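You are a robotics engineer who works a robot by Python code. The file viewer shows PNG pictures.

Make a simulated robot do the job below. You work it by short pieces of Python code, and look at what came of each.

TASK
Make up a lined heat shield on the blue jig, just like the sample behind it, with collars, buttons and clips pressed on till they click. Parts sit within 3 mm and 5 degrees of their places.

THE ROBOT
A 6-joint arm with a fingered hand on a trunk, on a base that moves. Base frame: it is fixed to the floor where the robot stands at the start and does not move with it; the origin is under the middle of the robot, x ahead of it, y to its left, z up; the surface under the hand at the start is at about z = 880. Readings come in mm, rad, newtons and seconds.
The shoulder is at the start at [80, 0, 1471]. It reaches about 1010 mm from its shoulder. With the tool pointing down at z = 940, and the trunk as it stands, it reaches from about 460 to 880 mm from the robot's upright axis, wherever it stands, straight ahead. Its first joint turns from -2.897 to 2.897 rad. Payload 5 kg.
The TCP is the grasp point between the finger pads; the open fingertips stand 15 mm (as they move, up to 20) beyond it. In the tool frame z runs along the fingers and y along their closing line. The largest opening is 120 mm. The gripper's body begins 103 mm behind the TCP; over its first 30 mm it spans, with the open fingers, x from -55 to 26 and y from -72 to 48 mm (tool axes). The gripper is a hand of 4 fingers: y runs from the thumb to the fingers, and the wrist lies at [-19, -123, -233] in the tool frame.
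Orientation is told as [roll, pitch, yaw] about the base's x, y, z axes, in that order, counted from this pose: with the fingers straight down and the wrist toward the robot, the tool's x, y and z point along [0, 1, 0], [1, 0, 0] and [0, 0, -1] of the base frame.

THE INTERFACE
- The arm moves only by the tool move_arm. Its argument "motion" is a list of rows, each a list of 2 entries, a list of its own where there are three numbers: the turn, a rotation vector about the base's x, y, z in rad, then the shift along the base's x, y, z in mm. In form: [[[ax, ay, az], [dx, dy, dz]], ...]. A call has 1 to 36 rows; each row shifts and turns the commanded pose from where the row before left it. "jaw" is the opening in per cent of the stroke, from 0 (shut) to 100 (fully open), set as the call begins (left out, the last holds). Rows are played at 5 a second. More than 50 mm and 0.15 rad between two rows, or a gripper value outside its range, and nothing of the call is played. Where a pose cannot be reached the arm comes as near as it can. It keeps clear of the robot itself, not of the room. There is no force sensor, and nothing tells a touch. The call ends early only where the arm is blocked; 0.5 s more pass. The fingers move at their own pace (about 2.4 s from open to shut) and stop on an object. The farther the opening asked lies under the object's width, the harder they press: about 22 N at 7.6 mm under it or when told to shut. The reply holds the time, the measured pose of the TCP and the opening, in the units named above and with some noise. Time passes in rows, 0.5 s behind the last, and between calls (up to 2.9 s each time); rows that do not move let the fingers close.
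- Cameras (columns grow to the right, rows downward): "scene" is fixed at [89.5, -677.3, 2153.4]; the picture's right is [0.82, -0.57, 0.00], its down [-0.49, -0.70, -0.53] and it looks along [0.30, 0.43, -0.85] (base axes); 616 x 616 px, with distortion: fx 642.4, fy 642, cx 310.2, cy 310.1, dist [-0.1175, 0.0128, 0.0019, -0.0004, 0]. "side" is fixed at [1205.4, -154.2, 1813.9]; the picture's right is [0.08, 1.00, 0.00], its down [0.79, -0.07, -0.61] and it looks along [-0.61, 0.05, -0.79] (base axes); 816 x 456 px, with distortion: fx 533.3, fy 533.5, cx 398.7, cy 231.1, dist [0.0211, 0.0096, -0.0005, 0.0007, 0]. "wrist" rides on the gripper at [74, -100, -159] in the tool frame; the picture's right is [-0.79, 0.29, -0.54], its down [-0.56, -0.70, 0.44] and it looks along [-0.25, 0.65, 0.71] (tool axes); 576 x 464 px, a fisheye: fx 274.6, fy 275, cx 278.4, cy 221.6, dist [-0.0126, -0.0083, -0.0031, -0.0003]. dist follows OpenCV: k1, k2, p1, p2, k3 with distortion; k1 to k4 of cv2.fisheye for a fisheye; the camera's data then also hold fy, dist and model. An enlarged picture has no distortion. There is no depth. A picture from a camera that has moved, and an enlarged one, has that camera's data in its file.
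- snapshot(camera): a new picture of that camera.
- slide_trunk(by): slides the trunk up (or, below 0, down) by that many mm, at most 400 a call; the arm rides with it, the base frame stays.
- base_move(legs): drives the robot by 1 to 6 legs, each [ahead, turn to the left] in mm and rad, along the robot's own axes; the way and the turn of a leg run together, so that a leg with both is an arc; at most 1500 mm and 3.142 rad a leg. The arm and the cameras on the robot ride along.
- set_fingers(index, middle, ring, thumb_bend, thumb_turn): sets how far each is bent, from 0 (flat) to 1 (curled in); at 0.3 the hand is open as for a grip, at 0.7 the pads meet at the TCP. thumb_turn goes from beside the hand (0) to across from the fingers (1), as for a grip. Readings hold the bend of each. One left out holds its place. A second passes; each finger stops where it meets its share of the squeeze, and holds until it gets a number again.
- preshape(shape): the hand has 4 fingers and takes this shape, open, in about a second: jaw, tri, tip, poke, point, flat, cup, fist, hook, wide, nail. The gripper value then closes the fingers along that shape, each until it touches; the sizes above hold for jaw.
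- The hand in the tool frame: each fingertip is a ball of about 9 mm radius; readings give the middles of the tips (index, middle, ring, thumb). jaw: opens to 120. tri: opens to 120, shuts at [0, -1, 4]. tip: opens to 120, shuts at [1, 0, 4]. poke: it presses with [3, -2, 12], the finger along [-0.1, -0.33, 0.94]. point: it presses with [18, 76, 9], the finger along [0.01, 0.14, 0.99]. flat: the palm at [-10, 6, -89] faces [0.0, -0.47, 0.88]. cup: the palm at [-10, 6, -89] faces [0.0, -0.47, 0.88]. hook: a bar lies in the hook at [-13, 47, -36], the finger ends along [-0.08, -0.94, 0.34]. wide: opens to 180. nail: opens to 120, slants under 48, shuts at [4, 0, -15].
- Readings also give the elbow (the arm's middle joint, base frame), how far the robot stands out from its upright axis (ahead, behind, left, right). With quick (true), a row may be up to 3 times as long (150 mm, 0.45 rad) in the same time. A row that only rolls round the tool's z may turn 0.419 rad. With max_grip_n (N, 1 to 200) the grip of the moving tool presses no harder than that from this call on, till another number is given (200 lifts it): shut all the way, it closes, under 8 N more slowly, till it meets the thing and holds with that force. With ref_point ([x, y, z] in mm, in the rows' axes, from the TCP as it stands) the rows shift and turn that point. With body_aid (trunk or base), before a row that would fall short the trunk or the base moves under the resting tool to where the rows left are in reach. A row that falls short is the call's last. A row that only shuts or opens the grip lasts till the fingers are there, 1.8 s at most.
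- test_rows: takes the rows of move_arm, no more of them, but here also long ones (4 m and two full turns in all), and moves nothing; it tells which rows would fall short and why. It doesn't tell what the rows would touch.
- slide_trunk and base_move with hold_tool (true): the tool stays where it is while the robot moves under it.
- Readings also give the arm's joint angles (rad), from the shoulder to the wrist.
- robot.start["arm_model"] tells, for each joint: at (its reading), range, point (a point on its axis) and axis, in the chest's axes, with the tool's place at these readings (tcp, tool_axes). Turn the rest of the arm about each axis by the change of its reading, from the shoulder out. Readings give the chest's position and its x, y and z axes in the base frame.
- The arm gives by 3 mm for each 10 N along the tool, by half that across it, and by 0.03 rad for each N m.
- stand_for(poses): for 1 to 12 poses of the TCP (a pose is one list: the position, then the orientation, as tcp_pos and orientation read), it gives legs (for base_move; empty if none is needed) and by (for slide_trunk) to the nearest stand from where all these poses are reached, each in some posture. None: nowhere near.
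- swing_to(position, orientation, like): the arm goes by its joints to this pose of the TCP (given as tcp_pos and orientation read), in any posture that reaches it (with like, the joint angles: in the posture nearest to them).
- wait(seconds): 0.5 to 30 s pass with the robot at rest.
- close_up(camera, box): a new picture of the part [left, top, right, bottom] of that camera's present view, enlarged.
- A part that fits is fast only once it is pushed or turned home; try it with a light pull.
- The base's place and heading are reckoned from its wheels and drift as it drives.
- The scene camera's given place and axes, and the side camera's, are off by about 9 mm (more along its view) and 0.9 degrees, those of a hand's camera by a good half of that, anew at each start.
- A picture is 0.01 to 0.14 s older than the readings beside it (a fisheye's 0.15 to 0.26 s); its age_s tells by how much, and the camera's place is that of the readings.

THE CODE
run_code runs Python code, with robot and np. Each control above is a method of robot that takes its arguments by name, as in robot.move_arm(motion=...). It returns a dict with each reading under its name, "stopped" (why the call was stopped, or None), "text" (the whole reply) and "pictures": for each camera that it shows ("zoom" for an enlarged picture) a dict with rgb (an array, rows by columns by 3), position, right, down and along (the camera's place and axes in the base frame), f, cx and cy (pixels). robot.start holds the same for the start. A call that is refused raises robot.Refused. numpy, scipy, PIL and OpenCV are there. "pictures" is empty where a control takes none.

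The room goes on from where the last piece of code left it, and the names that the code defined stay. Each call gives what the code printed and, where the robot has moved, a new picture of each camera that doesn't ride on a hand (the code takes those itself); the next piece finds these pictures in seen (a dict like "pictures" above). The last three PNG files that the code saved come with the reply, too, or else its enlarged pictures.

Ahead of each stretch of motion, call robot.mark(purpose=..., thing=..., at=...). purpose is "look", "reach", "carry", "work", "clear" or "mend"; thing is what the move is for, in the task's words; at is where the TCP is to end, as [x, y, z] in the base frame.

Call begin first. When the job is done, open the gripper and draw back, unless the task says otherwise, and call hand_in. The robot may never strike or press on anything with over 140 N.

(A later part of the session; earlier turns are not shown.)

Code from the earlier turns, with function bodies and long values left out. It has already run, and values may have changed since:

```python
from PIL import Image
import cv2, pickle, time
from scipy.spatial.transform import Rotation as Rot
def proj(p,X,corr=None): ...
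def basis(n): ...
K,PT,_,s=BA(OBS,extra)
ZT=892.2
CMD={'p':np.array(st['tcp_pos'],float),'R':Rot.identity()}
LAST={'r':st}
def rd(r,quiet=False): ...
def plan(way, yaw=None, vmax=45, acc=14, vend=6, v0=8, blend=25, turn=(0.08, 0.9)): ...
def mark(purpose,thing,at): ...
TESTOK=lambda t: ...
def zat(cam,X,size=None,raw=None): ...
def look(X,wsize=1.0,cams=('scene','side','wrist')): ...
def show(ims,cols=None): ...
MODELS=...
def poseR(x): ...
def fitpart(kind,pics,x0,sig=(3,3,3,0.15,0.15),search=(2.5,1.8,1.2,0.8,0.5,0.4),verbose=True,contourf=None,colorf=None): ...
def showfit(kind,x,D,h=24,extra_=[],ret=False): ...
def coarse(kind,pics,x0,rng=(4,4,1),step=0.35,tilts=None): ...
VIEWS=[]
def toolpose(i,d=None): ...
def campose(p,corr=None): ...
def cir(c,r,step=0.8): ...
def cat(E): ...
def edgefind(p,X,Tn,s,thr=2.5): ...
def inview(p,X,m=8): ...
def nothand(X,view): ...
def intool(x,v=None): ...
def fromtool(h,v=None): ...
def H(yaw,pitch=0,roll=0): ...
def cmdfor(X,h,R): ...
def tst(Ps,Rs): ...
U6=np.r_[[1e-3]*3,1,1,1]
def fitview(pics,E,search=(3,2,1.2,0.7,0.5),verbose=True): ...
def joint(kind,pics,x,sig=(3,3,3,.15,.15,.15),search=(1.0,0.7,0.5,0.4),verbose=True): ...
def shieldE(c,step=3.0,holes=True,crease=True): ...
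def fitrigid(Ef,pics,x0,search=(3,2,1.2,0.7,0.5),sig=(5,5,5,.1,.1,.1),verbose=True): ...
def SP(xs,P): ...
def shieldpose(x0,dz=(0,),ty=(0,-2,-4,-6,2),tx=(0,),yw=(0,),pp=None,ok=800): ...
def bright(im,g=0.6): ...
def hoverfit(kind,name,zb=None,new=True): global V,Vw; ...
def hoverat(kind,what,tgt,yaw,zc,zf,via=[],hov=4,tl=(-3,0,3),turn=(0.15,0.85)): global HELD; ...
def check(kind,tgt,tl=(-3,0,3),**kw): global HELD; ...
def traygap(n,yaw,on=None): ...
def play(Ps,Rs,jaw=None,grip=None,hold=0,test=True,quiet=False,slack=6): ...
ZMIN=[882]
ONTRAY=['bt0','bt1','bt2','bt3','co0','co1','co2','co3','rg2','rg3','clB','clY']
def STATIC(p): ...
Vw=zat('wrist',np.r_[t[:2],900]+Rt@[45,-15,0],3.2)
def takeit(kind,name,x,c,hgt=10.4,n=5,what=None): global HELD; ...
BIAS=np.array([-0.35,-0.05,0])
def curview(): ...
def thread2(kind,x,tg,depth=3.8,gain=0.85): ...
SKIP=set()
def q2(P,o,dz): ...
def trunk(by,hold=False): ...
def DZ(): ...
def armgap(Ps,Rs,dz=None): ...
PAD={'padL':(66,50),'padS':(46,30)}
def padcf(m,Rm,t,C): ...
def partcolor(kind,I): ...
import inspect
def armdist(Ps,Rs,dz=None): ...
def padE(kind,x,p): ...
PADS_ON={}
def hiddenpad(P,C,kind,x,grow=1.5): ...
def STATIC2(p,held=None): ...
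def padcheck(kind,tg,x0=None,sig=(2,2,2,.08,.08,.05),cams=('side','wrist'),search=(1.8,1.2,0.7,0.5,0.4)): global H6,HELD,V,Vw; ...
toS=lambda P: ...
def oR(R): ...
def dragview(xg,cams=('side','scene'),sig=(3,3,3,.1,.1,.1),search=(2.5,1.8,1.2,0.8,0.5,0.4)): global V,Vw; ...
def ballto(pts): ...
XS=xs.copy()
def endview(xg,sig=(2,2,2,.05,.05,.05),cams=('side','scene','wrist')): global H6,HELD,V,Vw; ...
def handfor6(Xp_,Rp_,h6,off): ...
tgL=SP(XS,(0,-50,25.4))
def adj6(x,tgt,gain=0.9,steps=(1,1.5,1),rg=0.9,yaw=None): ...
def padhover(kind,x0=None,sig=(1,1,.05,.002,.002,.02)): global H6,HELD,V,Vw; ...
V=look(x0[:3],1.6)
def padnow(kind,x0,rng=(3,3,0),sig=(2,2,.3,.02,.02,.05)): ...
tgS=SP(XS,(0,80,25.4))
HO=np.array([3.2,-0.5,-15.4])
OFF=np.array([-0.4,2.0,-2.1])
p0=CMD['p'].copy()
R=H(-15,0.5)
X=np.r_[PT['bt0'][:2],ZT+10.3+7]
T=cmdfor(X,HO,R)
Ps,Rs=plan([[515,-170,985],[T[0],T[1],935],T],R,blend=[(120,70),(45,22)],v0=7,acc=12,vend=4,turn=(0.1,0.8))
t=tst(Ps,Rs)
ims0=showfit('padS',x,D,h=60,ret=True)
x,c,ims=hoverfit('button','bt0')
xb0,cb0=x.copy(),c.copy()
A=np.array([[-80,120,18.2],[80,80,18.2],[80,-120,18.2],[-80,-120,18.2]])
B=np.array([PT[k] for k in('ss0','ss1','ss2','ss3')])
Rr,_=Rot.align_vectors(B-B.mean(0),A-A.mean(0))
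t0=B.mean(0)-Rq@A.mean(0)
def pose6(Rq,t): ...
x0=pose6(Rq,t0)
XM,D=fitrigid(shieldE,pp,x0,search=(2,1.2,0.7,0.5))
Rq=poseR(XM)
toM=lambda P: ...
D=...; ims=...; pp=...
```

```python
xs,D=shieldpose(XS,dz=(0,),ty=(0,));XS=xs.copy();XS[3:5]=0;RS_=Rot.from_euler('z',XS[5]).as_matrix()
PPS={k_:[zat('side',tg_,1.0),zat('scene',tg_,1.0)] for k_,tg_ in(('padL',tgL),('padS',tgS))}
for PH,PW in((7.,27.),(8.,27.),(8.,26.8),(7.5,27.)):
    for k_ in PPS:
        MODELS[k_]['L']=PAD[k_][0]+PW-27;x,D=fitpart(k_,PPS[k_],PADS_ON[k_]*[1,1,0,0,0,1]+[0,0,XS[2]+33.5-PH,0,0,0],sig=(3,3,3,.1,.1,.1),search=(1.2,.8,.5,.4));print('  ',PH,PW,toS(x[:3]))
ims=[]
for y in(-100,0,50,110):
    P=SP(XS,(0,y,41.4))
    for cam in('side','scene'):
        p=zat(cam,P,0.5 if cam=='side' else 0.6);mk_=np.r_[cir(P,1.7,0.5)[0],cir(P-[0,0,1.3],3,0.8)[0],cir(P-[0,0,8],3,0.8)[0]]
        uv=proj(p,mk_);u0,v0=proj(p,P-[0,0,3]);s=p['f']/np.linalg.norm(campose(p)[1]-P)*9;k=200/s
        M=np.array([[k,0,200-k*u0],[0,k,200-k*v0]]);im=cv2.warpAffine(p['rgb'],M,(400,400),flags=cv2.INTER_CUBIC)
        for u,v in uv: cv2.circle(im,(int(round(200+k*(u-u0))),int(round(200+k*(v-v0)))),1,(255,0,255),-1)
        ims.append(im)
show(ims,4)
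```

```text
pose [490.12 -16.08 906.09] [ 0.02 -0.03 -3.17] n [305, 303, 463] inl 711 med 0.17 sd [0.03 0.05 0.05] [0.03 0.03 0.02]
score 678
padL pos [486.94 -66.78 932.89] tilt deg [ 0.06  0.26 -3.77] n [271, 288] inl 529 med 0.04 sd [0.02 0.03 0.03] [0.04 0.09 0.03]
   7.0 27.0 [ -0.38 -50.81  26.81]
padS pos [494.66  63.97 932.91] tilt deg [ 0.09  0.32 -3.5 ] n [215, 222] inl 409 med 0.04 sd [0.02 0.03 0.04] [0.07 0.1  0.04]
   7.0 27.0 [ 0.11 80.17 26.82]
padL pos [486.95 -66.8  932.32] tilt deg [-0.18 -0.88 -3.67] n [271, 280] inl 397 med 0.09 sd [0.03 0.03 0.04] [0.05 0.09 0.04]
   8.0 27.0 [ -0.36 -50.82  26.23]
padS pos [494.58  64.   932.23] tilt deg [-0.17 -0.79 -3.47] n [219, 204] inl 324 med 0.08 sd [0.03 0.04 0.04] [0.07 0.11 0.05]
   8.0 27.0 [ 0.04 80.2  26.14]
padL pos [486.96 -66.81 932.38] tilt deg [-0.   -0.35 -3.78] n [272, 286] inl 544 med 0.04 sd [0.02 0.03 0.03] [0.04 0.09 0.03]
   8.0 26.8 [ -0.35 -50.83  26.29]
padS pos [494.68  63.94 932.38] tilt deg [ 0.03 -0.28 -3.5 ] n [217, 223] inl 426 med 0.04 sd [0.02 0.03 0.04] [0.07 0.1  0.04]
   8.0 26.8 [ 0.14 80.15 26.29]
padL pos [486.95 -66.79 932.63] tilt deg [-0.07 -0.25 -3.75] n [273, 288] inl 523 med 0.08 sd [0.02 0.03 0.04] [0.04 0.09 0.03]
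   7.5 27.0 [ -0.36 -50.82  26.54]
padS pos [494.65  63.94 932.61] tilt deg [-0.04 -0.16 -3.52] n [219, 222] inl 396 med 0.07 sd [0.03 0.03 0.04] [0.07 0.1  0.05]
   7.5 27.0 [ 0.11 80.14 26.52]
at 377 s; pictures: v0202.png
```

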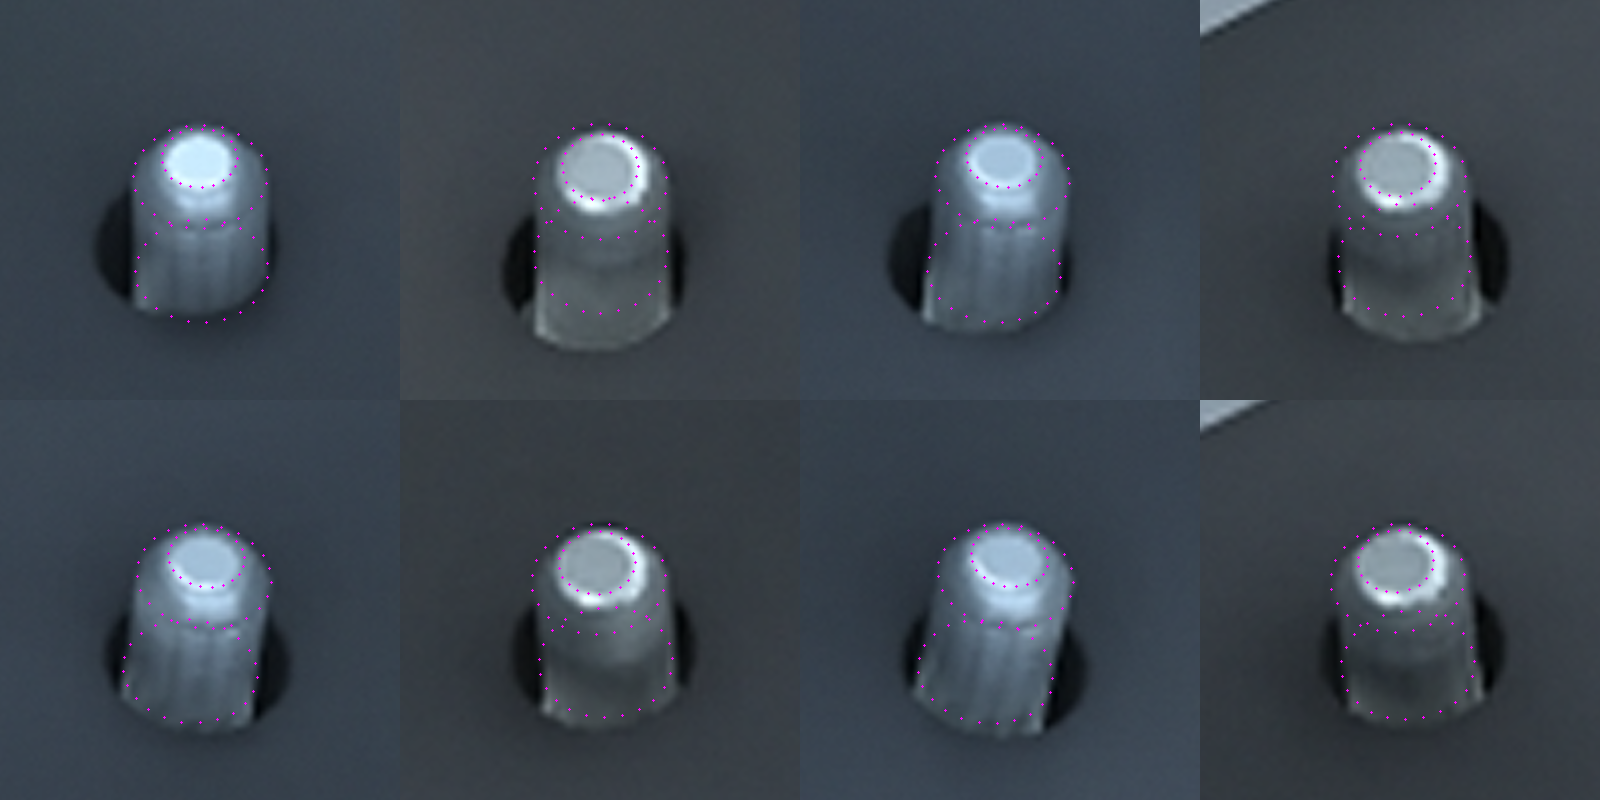

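```python
PH,PW=7.5,26.9
for k_ in PPS:
    MODELS[k_]['L']=PAD[k_][0]-0.1;x,D=fitpart(k_,PPS[k_],PADS_ON[k_]*[1,1,0,0,0,1]+[0,0,XS[2]+26.5,0,0,0],sig=(3,3,3,.003,.003,.1),search=(1.2,.8,.5,.4));PADS_ON[k_]=x.copy()
STATIC0=STATIC
def STATIC(p):
    P,T_=STATIC0(p);C=campose(p)[1];m=np.ones(len(P),bool)
    for k_,x_ in PADS_ON.items(): m&=~hiddenpad(P,C,k_,x_)
    E=[(P[m],T_[m])]
    for k_,x_ in PADS_ON.items():
        Q,Tq=padE(k_,x_,p);l=(Q-x_[:3])@poseR(x_);mm=np.hypot(l[:,0],np.abs(l[:,1])-MODELS[k_]['hy'])>6;E.append((Q[mm],Tq[mm]))
    return cat(E)
SKIP.add('bt0')
x,c,ims=takeit('button','bt0',xb0,cb0,hgt=10.3,n=5);show(ims)
```

```text
padL pos [486.95 -66.8  932.64] tilt deg [ 0.03 -0.03 -3.78] n [274, 287] inl 545 med 0.04 sd [0.02 0.03 0.03] [0.04 0.08 0.03]
padS pos [494.67  63.96 932.64] tilt deg [ 0.05  0.02 -3.5 ] n [220, 222] inl 427 med 0.04 sd [0.02 0.03 0.04] [0.06 0.09 0.04]
down [ 0.14 -0.44 -6.83]
t 377.7 stop None tcp [538.4, -331.9, 887.1] meas-cmd [-1.05  2.94 -2.25] ori [-0.004, 0.01, -0.265] w 31.5 chestz 1388.3
   tips [[2.8, 24.9, -15.1], [-12.5, -4.0, -54.4], [-32.1, -9.0, -64.7], [2.6, -25.6, -17.0]] bend [0.71, 0.93, 0.95, 0.48, 1.0]
view 151 d [-2.6   4.47 -2.67  0.13  0.3   0.45] n 175 inl 150 med 0.09 sd [0.15 0.08 0.22]
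button pos [ 539.45 -329.23  892.18] tilt deg [-0.02  0.02] n [89] inl 68 med 0.1 sd [0.07 0.06 0.01] [0.11 0.11]
button pos [ 539.4  -329.29  892.18] tilt [-0.11  0.07] n [102, 89] inl 147 med 0.08 sd [0.07 0.06 0.02] view moved [0.1  0.07 0.04]
true-cmd [-0.41  2.48 -1.63] read-cmd [-1.05  2.94 -2.25] fk-cmd [-1.44  2.03 -2.05] rot true-cmd [-2.97  4.95 -2.73] q [0.756, 0.262, 0.0, 1.77, 0.281, -1.459, -0.442]
pinch - part [ 0.21  0.16 10.92] tips [2.8, 24.9, -15.1] [2.6, -25.6, -17.0]
tool err [ 0.21  0.15 -0.63]
t 379.2 stop None tcp [538.4, -331.9, 887.5] meas-cmd [-1.05  2.94 -1.85] ori [-0.005, 0.01, -0.265] w 15.6 chestz 1388.3
   tips [[4.5, 15.4, -14.4], [-11.3, -5.1, -60.0], [-32.6, -8.4, -71.3], [2.9, -20.7, -17.3]] bend [0.73, 0.96, 0.98, 0.48, 1.0]
view 152 d [-2.79  4.78 -2.86  0.18  0.33  0.28] n 174 inl 160 med 0.09 sd [0.15 0.08 0.22]
button pos [ 537.99 -328.56  892.46] tilt [-1.32  0.21] n [70, 62] inl 109 med 0.08 sd [0.17 0.08 0.2 ] view moved [ 0.05  0.09 -0.03]
true-cmd [-0.41  2.52 -1.72] read-cmd [-1.05  2.94 -1.85] fk-cmd [-1.44  2.03 -2.05] rot true-cmd [-3.06  4.9  -2.9 ] q [0.756, 0.262, 0.0, 1.77, 0.281, -1.459, -0.442]
in tool (array([ 3.33, -2.06, -4.82]), array([ 0.02, -0.02, -1.  ]))
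[[ 555.27 -331.99    9.63]
 [ 531.96 -341.84   55.55]
 [ 523.36 -361.53   66.98]
 [ 520.05 -324.09   12.99]]
at 379 s; pictures: scene, side, v0203.png
```

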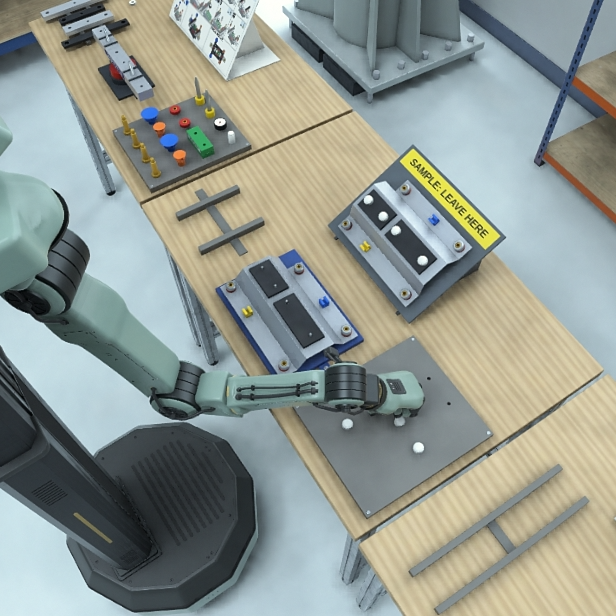

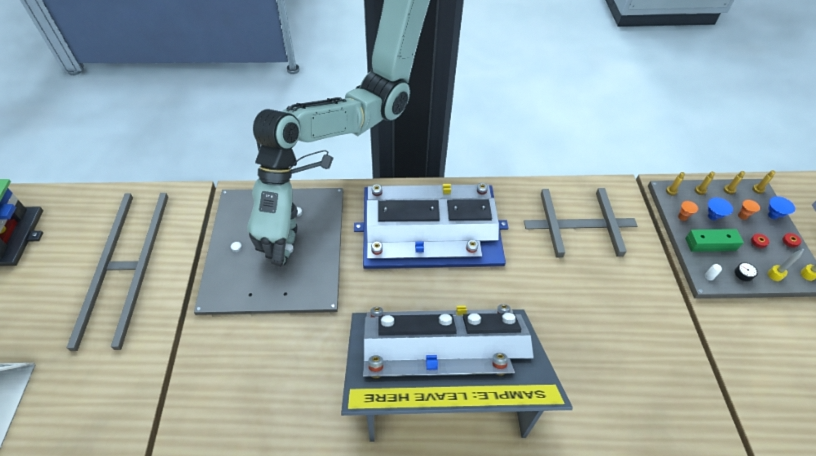

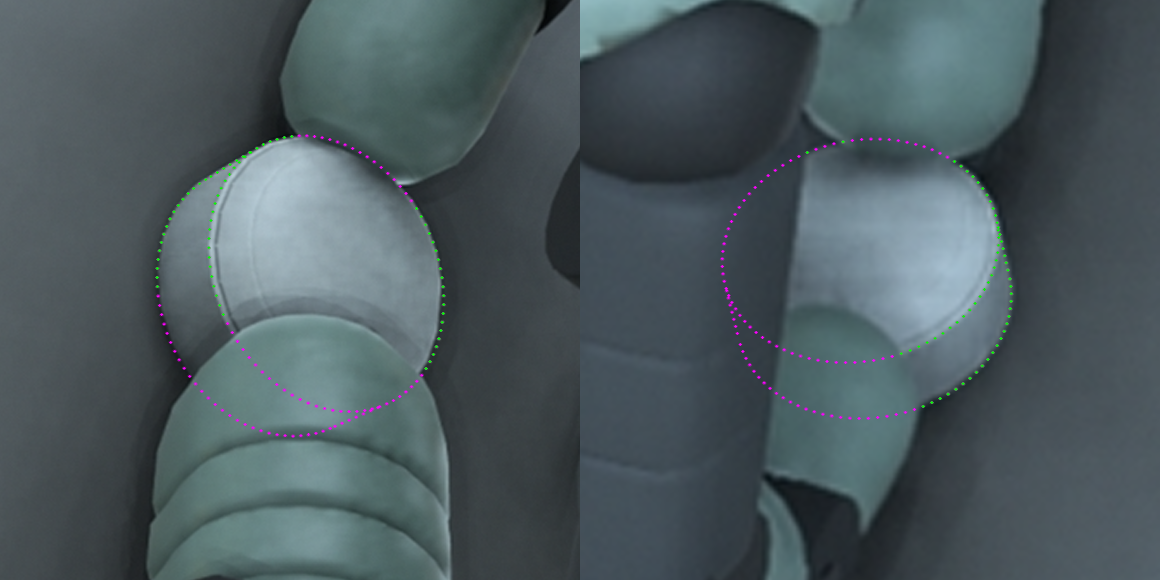

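```python
SEAT=33.8
def studtop(y): return SP(XS,(0,y,41.4))
for yw in(-40,-45,-50): print(q2(SP(XS,(0,110,56)),(0,0,yw),DZ()),q2(SP(XS,(0,110,43)),(0,0,yw),DZ()),q2(SP(XS,(0,110,43)),(5,5,yw),DZ()),q2(SP(XS,(0,110,43)),(-5,5,yw),DZ()))
top=studtop(110);tg=top+BIAS*0.5
x,ims=hoverat('button','white button',tg,-45,962,XS[2]+SEAT,hov=6);show(ims)
```

```text
ok q2 0.09 q4 2.24 q6 -1.97 ex 148 ok q2 0.07 q4 2.22 q6 -1.93 ex 140 ok q2 0.06 q4 2.26 q6 -1.93 ex 139 ok q2 0.15 q4 2.16 q6 -2.04 ex 168
ok q2 0.11 q4 2.22 q6 -2.01 ex 154 ok q2 0.09 q4 2.20 q6 -1.98 ex 147 ok q2 0.08 q4 2.24 q6 -1.97 ex 144 ok q2 0.17 q4 2.14 q6 -2.08 ex 174
ok q2 0.14 q4 2.19 q6 -2.05 ex 161 ok q2 0.12 q4 2.17 q6 -2.02 ex 154 ok q2 0.09 q4 2.22 q6 -2.01 ex 149 ok q2 0.18 q4 2.11 q6 -2.12 ex 180
[  1.08   0.87 -44.99]
t 383.2 stop None tcp [494.7, 91.0, 947.2] meas-cmd [-0.83  2.96 -3.47] ori [0.015, 0.016, -0.784] w 14.8 chestz 1388.3
   tips [[4.5, 15.4, -14.4], [-12.6, -4.8, -67.2], [-33.4, -6.8, -74.8], [2.1, -19.1, -17.0]] bend [0.73, 0.99, 1.0, 0.48, 1.0]
view 153 d [-0.49  1.97 -0.2  -0.18 -0.01  0.05] n 518 inl 455 med 0.08 sd [0.09 0.08 0.1 ]
button pos [496.53  94.14 952.83] tilt [ 1.1  -6.58] n [79, 62] inl 123 med 0.08 sd [0.14 0.08 0.14] view moved [ 0.02  0.03 -0.  ]
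true-cmd [-0.74  2.14 -2.5 ] read-cmd [-0.83  2.96 -3.47] fk-cmd [-1.87  2.62 -3.34] rot true-cmd [-0.59  2.   -0.24] q [-0.468, 0.08, 0.0, 2.215, -0.646, -1.969, 0.901]
in tool (array([ 4.11, -1.65, -4.56]), array([-0.08, -0.08, -0.99]))
ERR [0.51 0.41 5.34]
at 383 s; pictures: scene, side, v0204.png
```

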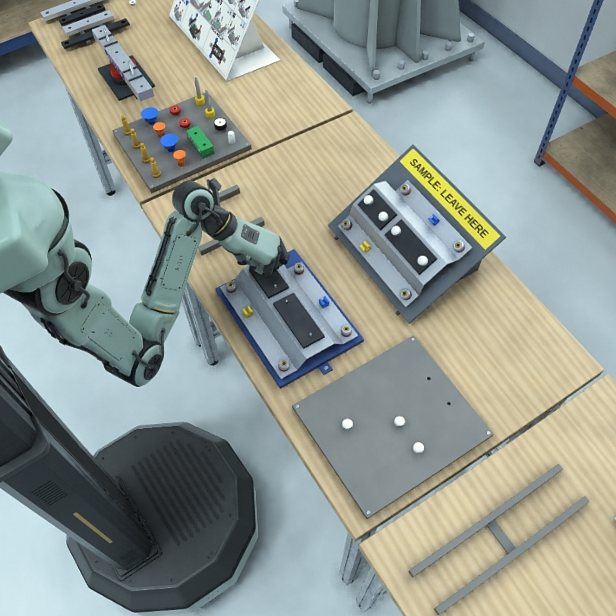

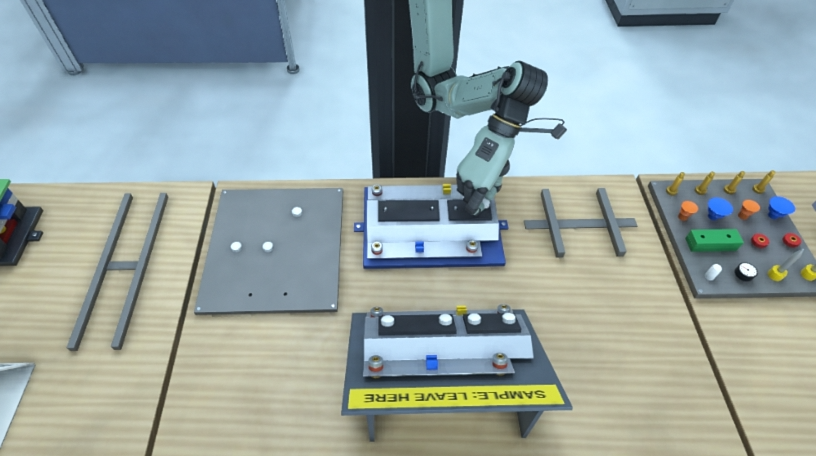

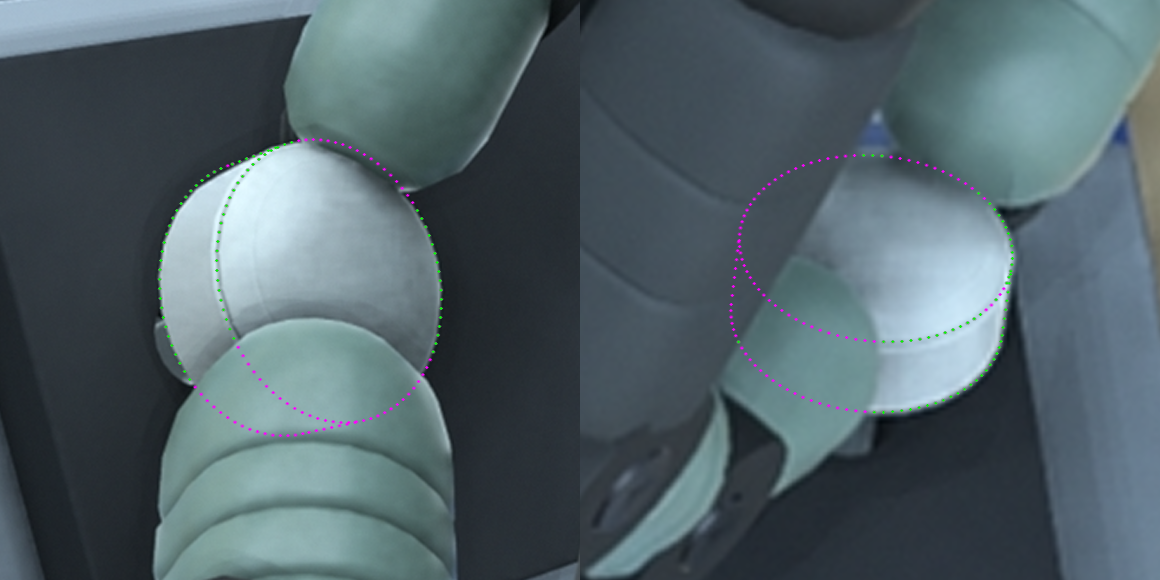

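```python
from scipy.spatial import ConvexHull
BP={'prof':np.array([(11,0.),(11,7.6),(10.6,8.1),(9,9.8),(5,11.5),(0.01,12)]),'rim':(11,7.7)}
def btncf(m,Rm,t,C):
    c=Rm.T@(C-t);a=np.linspace(0,2*np.pi,96,endpoint=False)
    P=np.concatenate([np.stack([r*np.cos(a),r*np.sin(a),np.full(96,z)],1) for r,z in BP['prof']]);e1,e2,n=basis(c/np.linalg.norm(c));d=P-c;uv=np.stack([d@e1,d@e2],1)/-(d@n)[:,None]*np.linalg.norm(c)
    h=ConvexHull(uv).vertices;h=np.r_[h,h[0]];s=np.r_[0,np.cumsum(np.linalg.norm(np.diff(uv[h],axis=0),axis=1))];ss=np.arange(0.2,s[-1]-0.2,0.6)
    f=lambda s_:np.stack([np.interp(s_,s,P[h,k]) for k in range(3)],1);Q=f(ss);T_=f(ss+0.15)-f(ss-0.15);T_/=np.linalg.norm(T_,axis=1,keepdims=True)
    R_,Tr=cir((0,0,BP['rim'][1]),BP['rim'][0],0.7);ok=(R_[:,:2]@c[:2])/np.linalg.norm(c[:2])>3.5
    return np.r_[Q,R_[ok]],np.r_[T_,Tr[ok]]
MODELS['button']['cf']=btncf
Rq=poseR(XM);BO=[]
for y in(-100,0,110):
    P=XM[:3]+Rq@[0,y,33.5];BO.append(([zat('side',P,1.0),zat('scene',P,1.0)],np.r_[P,XM[3:5]]))
for n in('bt1','bt3'):
    P=np.r_[PT[n][:2],ZT];BO.append(([zat('side',P,1.0),zat('scene',P,1.0)],np.r_[P,0,0]))
ims=[]
for pp,x0 in BO:
    xx,D=fitpart('button',pp,x0,sig=(2,2,2,.002,.002),search=(1,.7,.5,.4));print(xx[:3]-x0[:3]);ims+=showfit('button',xx,D,h=16,ret=True)
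show([ims[i] for i in(0,2,4,6,1,3,5,7)],4)
```

```text
button pos [ 780.77 -131.86  995.01] tilt deg [ -1.8  -32.02] n [127, 138] inl 230 med 0.07 sd [0.04 0.03 0.06] [0.11 0.11]
[-0.43 -0.11  0.27]
button pos [786.29 -31.96 995.08] tilt deg [ -1.8 -32. ] n [134, 133] inl 209 med 0.07 sd [0.04 0.04 0.06] [0.11 0.11]
[-0.44 -0.04  0.44]
button pos [792.44  77.89 995.  ] tilt deg [ -1.8  -32.02] n [121, 131] inl 225 med 0.09 sd [0.04 0.04 0.06] [0.11 0.11]
[-0.37 -0.03  0.48]
button pos [ 530.41 -370.91  892.57] tilt deg [0.01 0.  ] n [149, 147] inl 241 med 0.11 sd [0.03 0.03 0.06] [0.11 0.11]
[-0.02 -0.    0.39]
button pos [ 525.34 -437.87  892.59] tilt deg [0. 0.] n [149, 152] inl 228 med 0.11 sd [0.03 0.03 0.06] [0.11 0.11]
[-0.03  0.    0.41]
at 383 s; pictures: v0205.png
```

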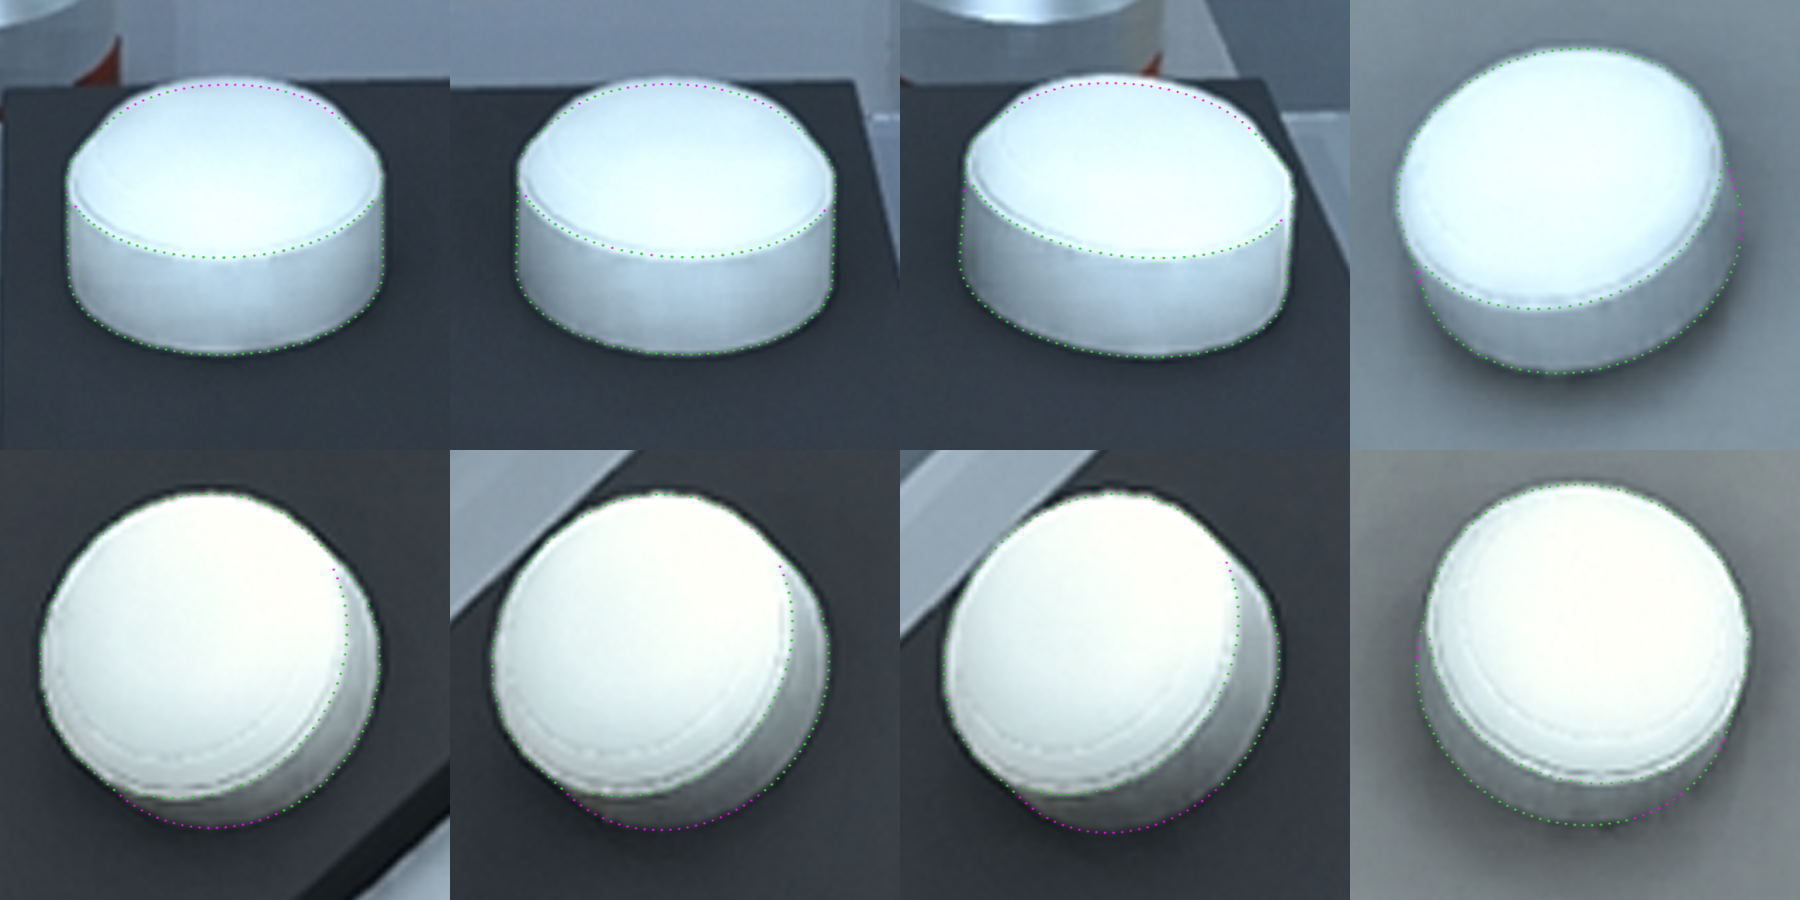

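```python
BP={'prof':np.array([(10.7,0.05),(11,0.55),(11,8.0),(10.5,8.6),(8.6,10.7),(6.8,11.75),(4.7,12.6),(2.4,13.1),(0.01,13.25)]),'rim':(11,8.05)}
ims=[]
for pp,x0 in BO:
    xx,D=fitpart('button',pp,x0,sig=(2,2,2,.1,.1),search=(1,.7,.5,.4));print('   ',xx[:3]-x0[:3],np.degrees(xx[3:]-x0[3:]));ims+=showfit('button',xx,D,h=16,ret=True)
HELD=(np.array([3.5,-1.8,-4.]),np.array([0,0,-1.]))
x,i2=check('button',tg);show([ims[0],ims[6],ims[1],ims[7]]+i2,3)
```

```text
button pos [ 780.82 -131.85  994.75] tilt deg [ -1.07 -30.95] n [151, 139] inl 252 med 0.07 sd [0.05 0.05 0.06] [0.41 0.35]
    [-0.38 -0.09  0.  ] [0.76 1.09]
button pos [786.35 -31.94 994.76] tilt deg [ -1.32 -30.84] n [150, 132] inl 256 med 0.08 sd [0.05 0.05 0.06] [0.4  0.34]
    [-0.38 -0.03  0.12] [0.51 1.2 ]
button pos [792.48  77.93 994.77] tilt deg [ -0.99 -31.01] n [150, 132] inl 234 med 0.08 sd [0.05 0.05 0.06] [0.36 0.34]
    [-0.33  0.01  0.25] [0.84 1.03]
button pos [ 530.37 -370.85  892.17] tilt deg [0.44 0.44] n [150, 150] inl 268 med 0.08 sd [0.05 0.06 0.05] [0.48 0.39]
    [-0.05  0.05 -0.01] [0.44 0.44]
button pos [ 525.32 -437.87  892.17] tilt deg [0.01 0.41] n [152, 152] inl 267 med 0.09 sd [0.05 0.06 0.05] [0.49 0.4 ]
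    [-0.06  0.01 -0.01] [0.01 0.41]
view 153 d [-0.53  1.96 -0.22 -0.18 -0.01  0.04] n 520 inl 453 med 0.09 sd [0.09 0.09 0.1 ]
button pos [496.08  94.17 952.56] tilt [ 0.59 -1.57] n [79, 61] inl 132 med 0.06 sd [0.14 0.08 0.14] view moved [ 0.06  0.03 -0.03]
true-cmd [-0.7   2.13 -2.53] read-cmd [-0.83  2.96 -3.47] fk-cmd [-1.87  2.62 -3.34] rot true-cmd [-0.87  2.32 -0.27] q [-0.468, 0.08, 0.0, 2.215, -0.646, -1.969, 0.901]
in tool (array([ 3.78, -2.01, -4.33]), array([-0.01, -0.03, -1.  ]))
ERR [0.06 0.44 5.08]
at 383 s; pictures: v0206.png
```

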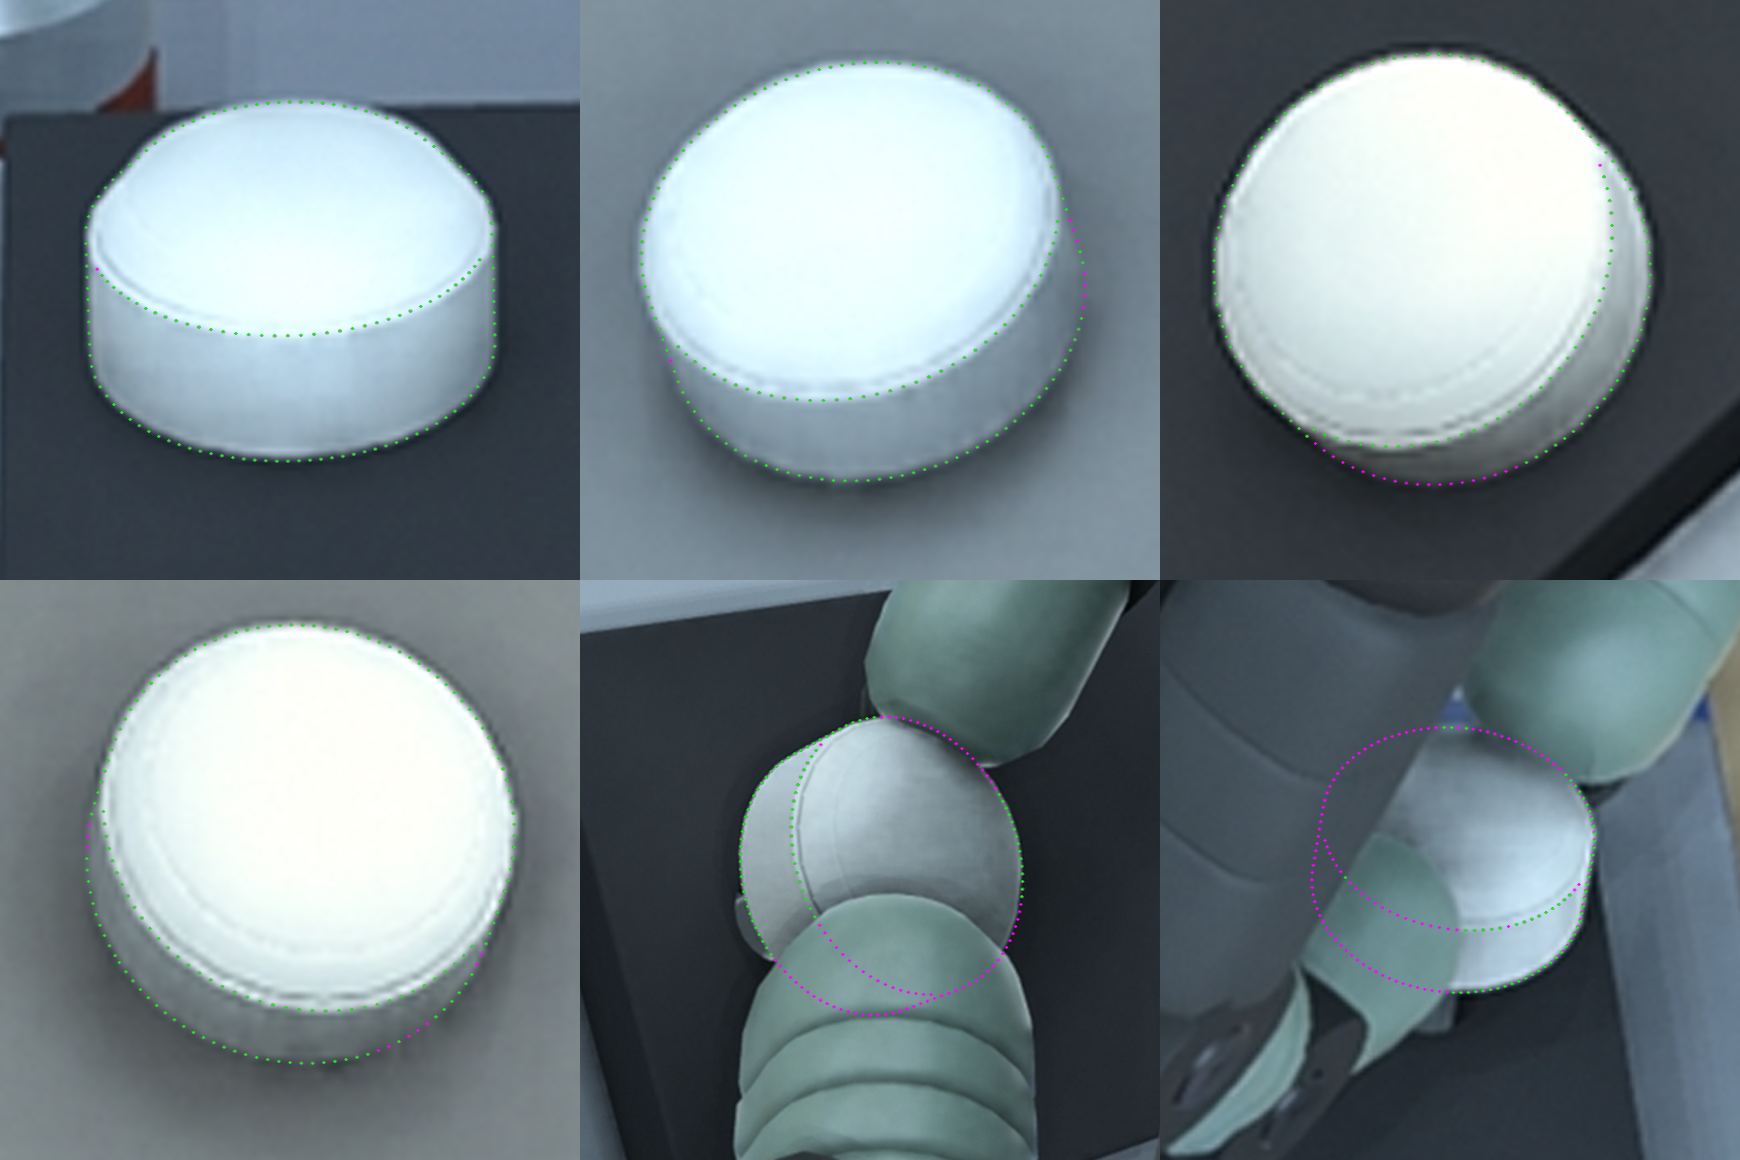

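```python
x,ims=thread2('button',x,tg,depth=4.0);seat=SP(XS,(0,110,SEAT));Rt,t=toolpose(curview());print('gap',x[2]-seat[2],'hand dz',t[2]-CMD['p'][2]-OFF[2]);show(ims)
```

```text
t 384.5 stop None tcp [495.7, 91.6, 938.5] meas-cmd [ 0.22  3.93 -3.09] ori [0.019, 0.015, -0.786] w 14.9 chestz 1388.3
   tips [[4.5, 15.4, -14.4], [-12.6, -4.8, -67.2], [-33.4, -6.8, -74.8], [2.1, -19.1, -17.0]] bend [0.73, 0.99, 1.0, 0.48, 1.0]
view 154 d [-1.92  3.67 -0.63 -0.34  0.22  0.65] n 393 inl 346 med 0.08 sd [0.09 0.1  0.12]
button pos [496.32  94.49 944.4 ] tilt [0.5  2.33] n [84, 57] inl 86 med 0.14 sd [0.16 0.1  0.16] view moved [ 0.39  0.23 -0.2 ]
true-cmd [-0.27  2.81 -1.96] read-cmd [ 0.22  3.93 -3.09] fk-cmd [-1.18  3.29 -2.79] rot true-cmd [-4.32  6.21 -1.05] q [-0.469, 0.068, 0.0, 2.199, -0.641, -1.946, 0.92]
in tool (array([ 3.68, -2.14, -4.69]), array([ 0.03,  0.02, -1.  ]))
ERR [ 0.3   0.76 -3.09]
gap 4.512450937444896 hand dz 0.14037739774105384
at 385 s; pictures: scene, side, v0207.png
```

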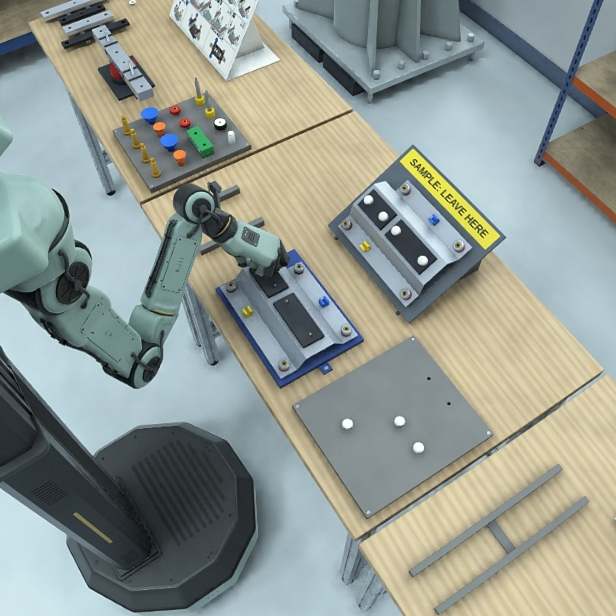

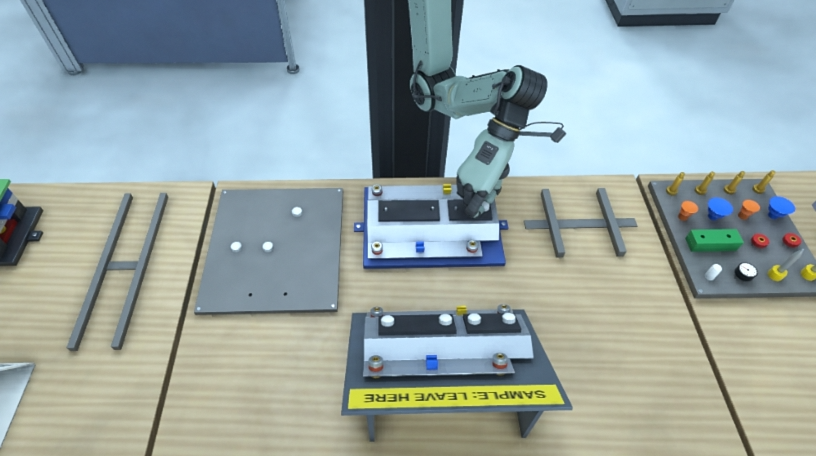

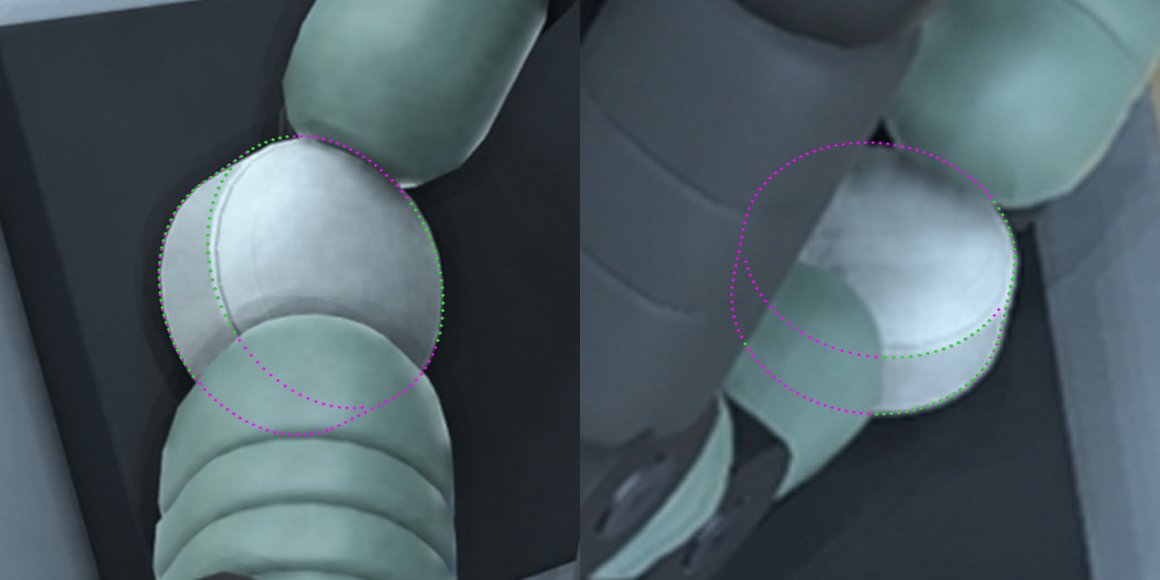

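```python
import io,contextlib
def bcheck(tgt,h0=None,zs=(0,-1,1,2),tls=((0,0),),quiet=False):
    global V,Vw,HELD
    h0=h0 or HELD;X=fromtool(h0)[:3]+[0,0,5];V=look(X,1.0,('side','wrist'));Rt,t=toolpose(curview());Vw=zat('wrist',np.r_[X[:2],900]+Rt@[45,-15,0],2.8)
    fitview([Vw,V['wrist']],STATIC(Vw),verbose=not quiet);vw=VIEWS[curview()];d0=vw['d'].copy();pics=[V['wrist'],V['side']];best=None;xg=fromtool(h0)
    starts=[xg+[0,0,-z,0,0] for z in zs]+[np.r_[xg[:3],0,0]]+[xg+np.r_[0,0,0,np.radians(a),np.radians(b)] for a,b in((3,0),(-3,0),(0,3),(0,-3))]
    for s_ in starts:
        vw['d']=d0.copy();s_=coarse('button',pics,s_,(1.2,1.2,0.4),step=0.3)
        xx,D=joint('button',pics,s_,search=(0.7,0.5,0.4,0.35),verbose=False);Rm=poseR(xx)
        r0=np.concatenate([((proj(p,P@Rm.T+xx[:3])-q)*nn).sum(1)/ppm for p,P,q,nn,ppm in D]);sc=np.exp(-0.5*(r0/0.13)**2).sum()-20*np.sum(((vw['d']-d0)/U6)[3:]**2)
        if best is None or sc>best[0]: best=(sc,xx,D,vw['d'].copy(),np.median(np.abs(r0)))
    sc,x,D,vw['d'],md=best;HELD=intool(x);Rt,t=toolpose(curview())
    print('>>> err',x[:3]-tgt,'tilt',np.degrees(x[3:]),'score %.0f med %.2f'%(sc,md),'in tool',HELD[0],'hand dz %.2f'%(t[2]-CMD['p'][2]-OFF[2]),'w',LAST['r']['width'])
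    return x,showfit('button',x,D,h=20,ret=True)
OFF=np.array([-0.6,2.2,-2.4])
x,ims=bcheck(seat,(np.array([3.78,-2.01,-4.33]),np.array([-0.01,-0.03,-1.])));show(ims)
```

```text
view 154 d [-1.55  3.48 -0.77 -0.35  0.22  0.69] n 393 inl 339 med 0.06 sd [0.09 0.1  0.11]
>>> err [-0.16  0.34  4.76] tilt [-0.87 -1.13] score 92 med 0.06 in tool [ 3.58 -1.96 -4.73] hand dz 0.65 w 14.9
at 385 s; pictures: v0208.png
```

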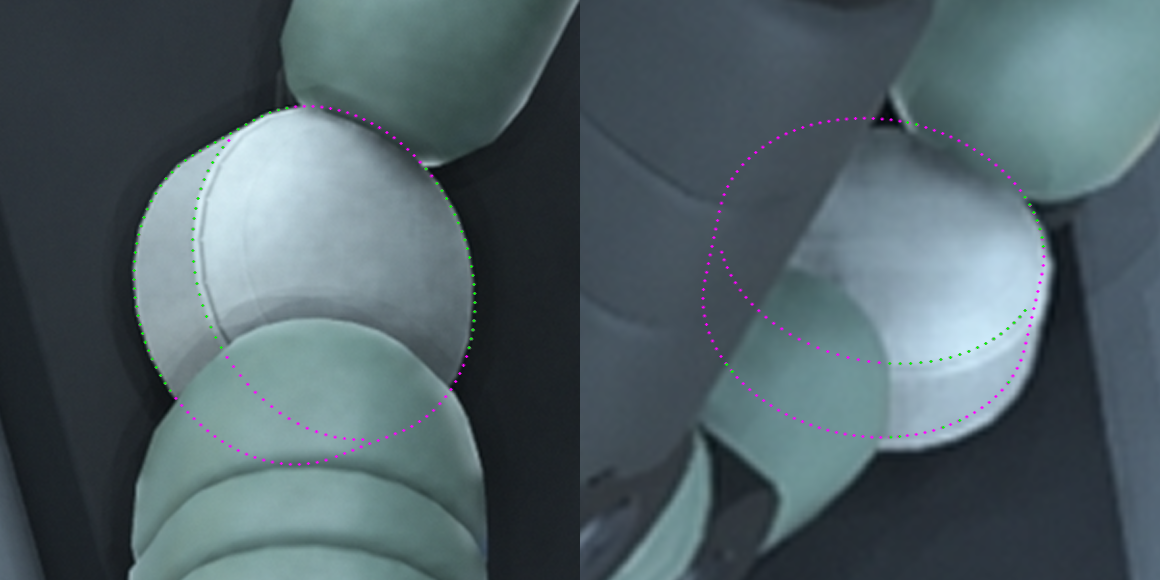

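```python
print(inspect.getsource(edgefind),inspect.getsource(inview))
def viewres(p,E):
    X,Tn=E;m=inview(p,X)&nothand(X,p['view']);q,nn,ppm,ok=edgefind(p,X[m],Tn[m],0.8);r0=((proj(p,X[m])-q)*nn).sum(1)/ppm;im=cv2.resize(bright(p['rgb']),None,fx=2,fy=2,interpolation=cv2.INTER_CUBIC)
    for (u,v),o,e in zip(proj(p,X[m])*2+0.5,ok,r0): cv2.circle(im,(int(u),int(v)),2,(255,0,255) if not o else (0,255,0) if abs(e)<0.15 else (255,255,0) if abs(e)<0.3 else (255,0,0),-1)
    return im
Image.fromarray(np.hstack([viewres(Vw,STATIC(Vw))])).save('o.png')
```

```text
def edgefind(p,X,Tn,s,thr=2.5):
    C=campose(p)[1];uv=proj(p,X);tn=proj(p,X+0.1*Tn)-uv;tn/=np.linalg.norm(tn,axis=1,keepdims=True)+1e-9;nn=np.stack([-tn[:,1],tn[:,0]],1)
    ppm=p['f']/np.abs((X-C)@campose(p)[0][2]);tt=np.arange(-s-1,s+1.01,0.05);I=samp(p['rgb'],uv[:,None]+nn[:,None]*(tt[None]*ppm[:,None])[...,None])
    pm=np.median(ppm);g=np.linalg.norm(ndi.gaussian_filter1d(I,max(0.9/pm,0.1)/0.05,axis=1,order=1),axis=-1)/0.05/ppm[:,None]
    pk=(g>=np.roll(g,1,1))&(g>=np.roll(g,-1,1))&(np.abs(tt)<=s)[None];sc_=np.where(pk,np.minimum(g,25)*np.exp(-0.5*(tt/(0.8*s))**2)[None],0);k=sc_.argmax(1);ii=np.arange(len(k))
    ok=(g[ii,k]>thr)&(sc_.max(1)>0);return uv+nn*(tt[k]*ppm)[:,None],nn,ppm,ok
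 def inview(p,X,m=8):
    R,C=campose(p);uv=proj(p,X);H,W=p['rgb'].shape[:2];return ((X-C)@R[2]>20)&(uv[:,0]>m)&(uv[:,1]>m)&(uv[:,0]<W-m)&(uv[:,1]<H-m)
at 385 s; pictures: o.png
```

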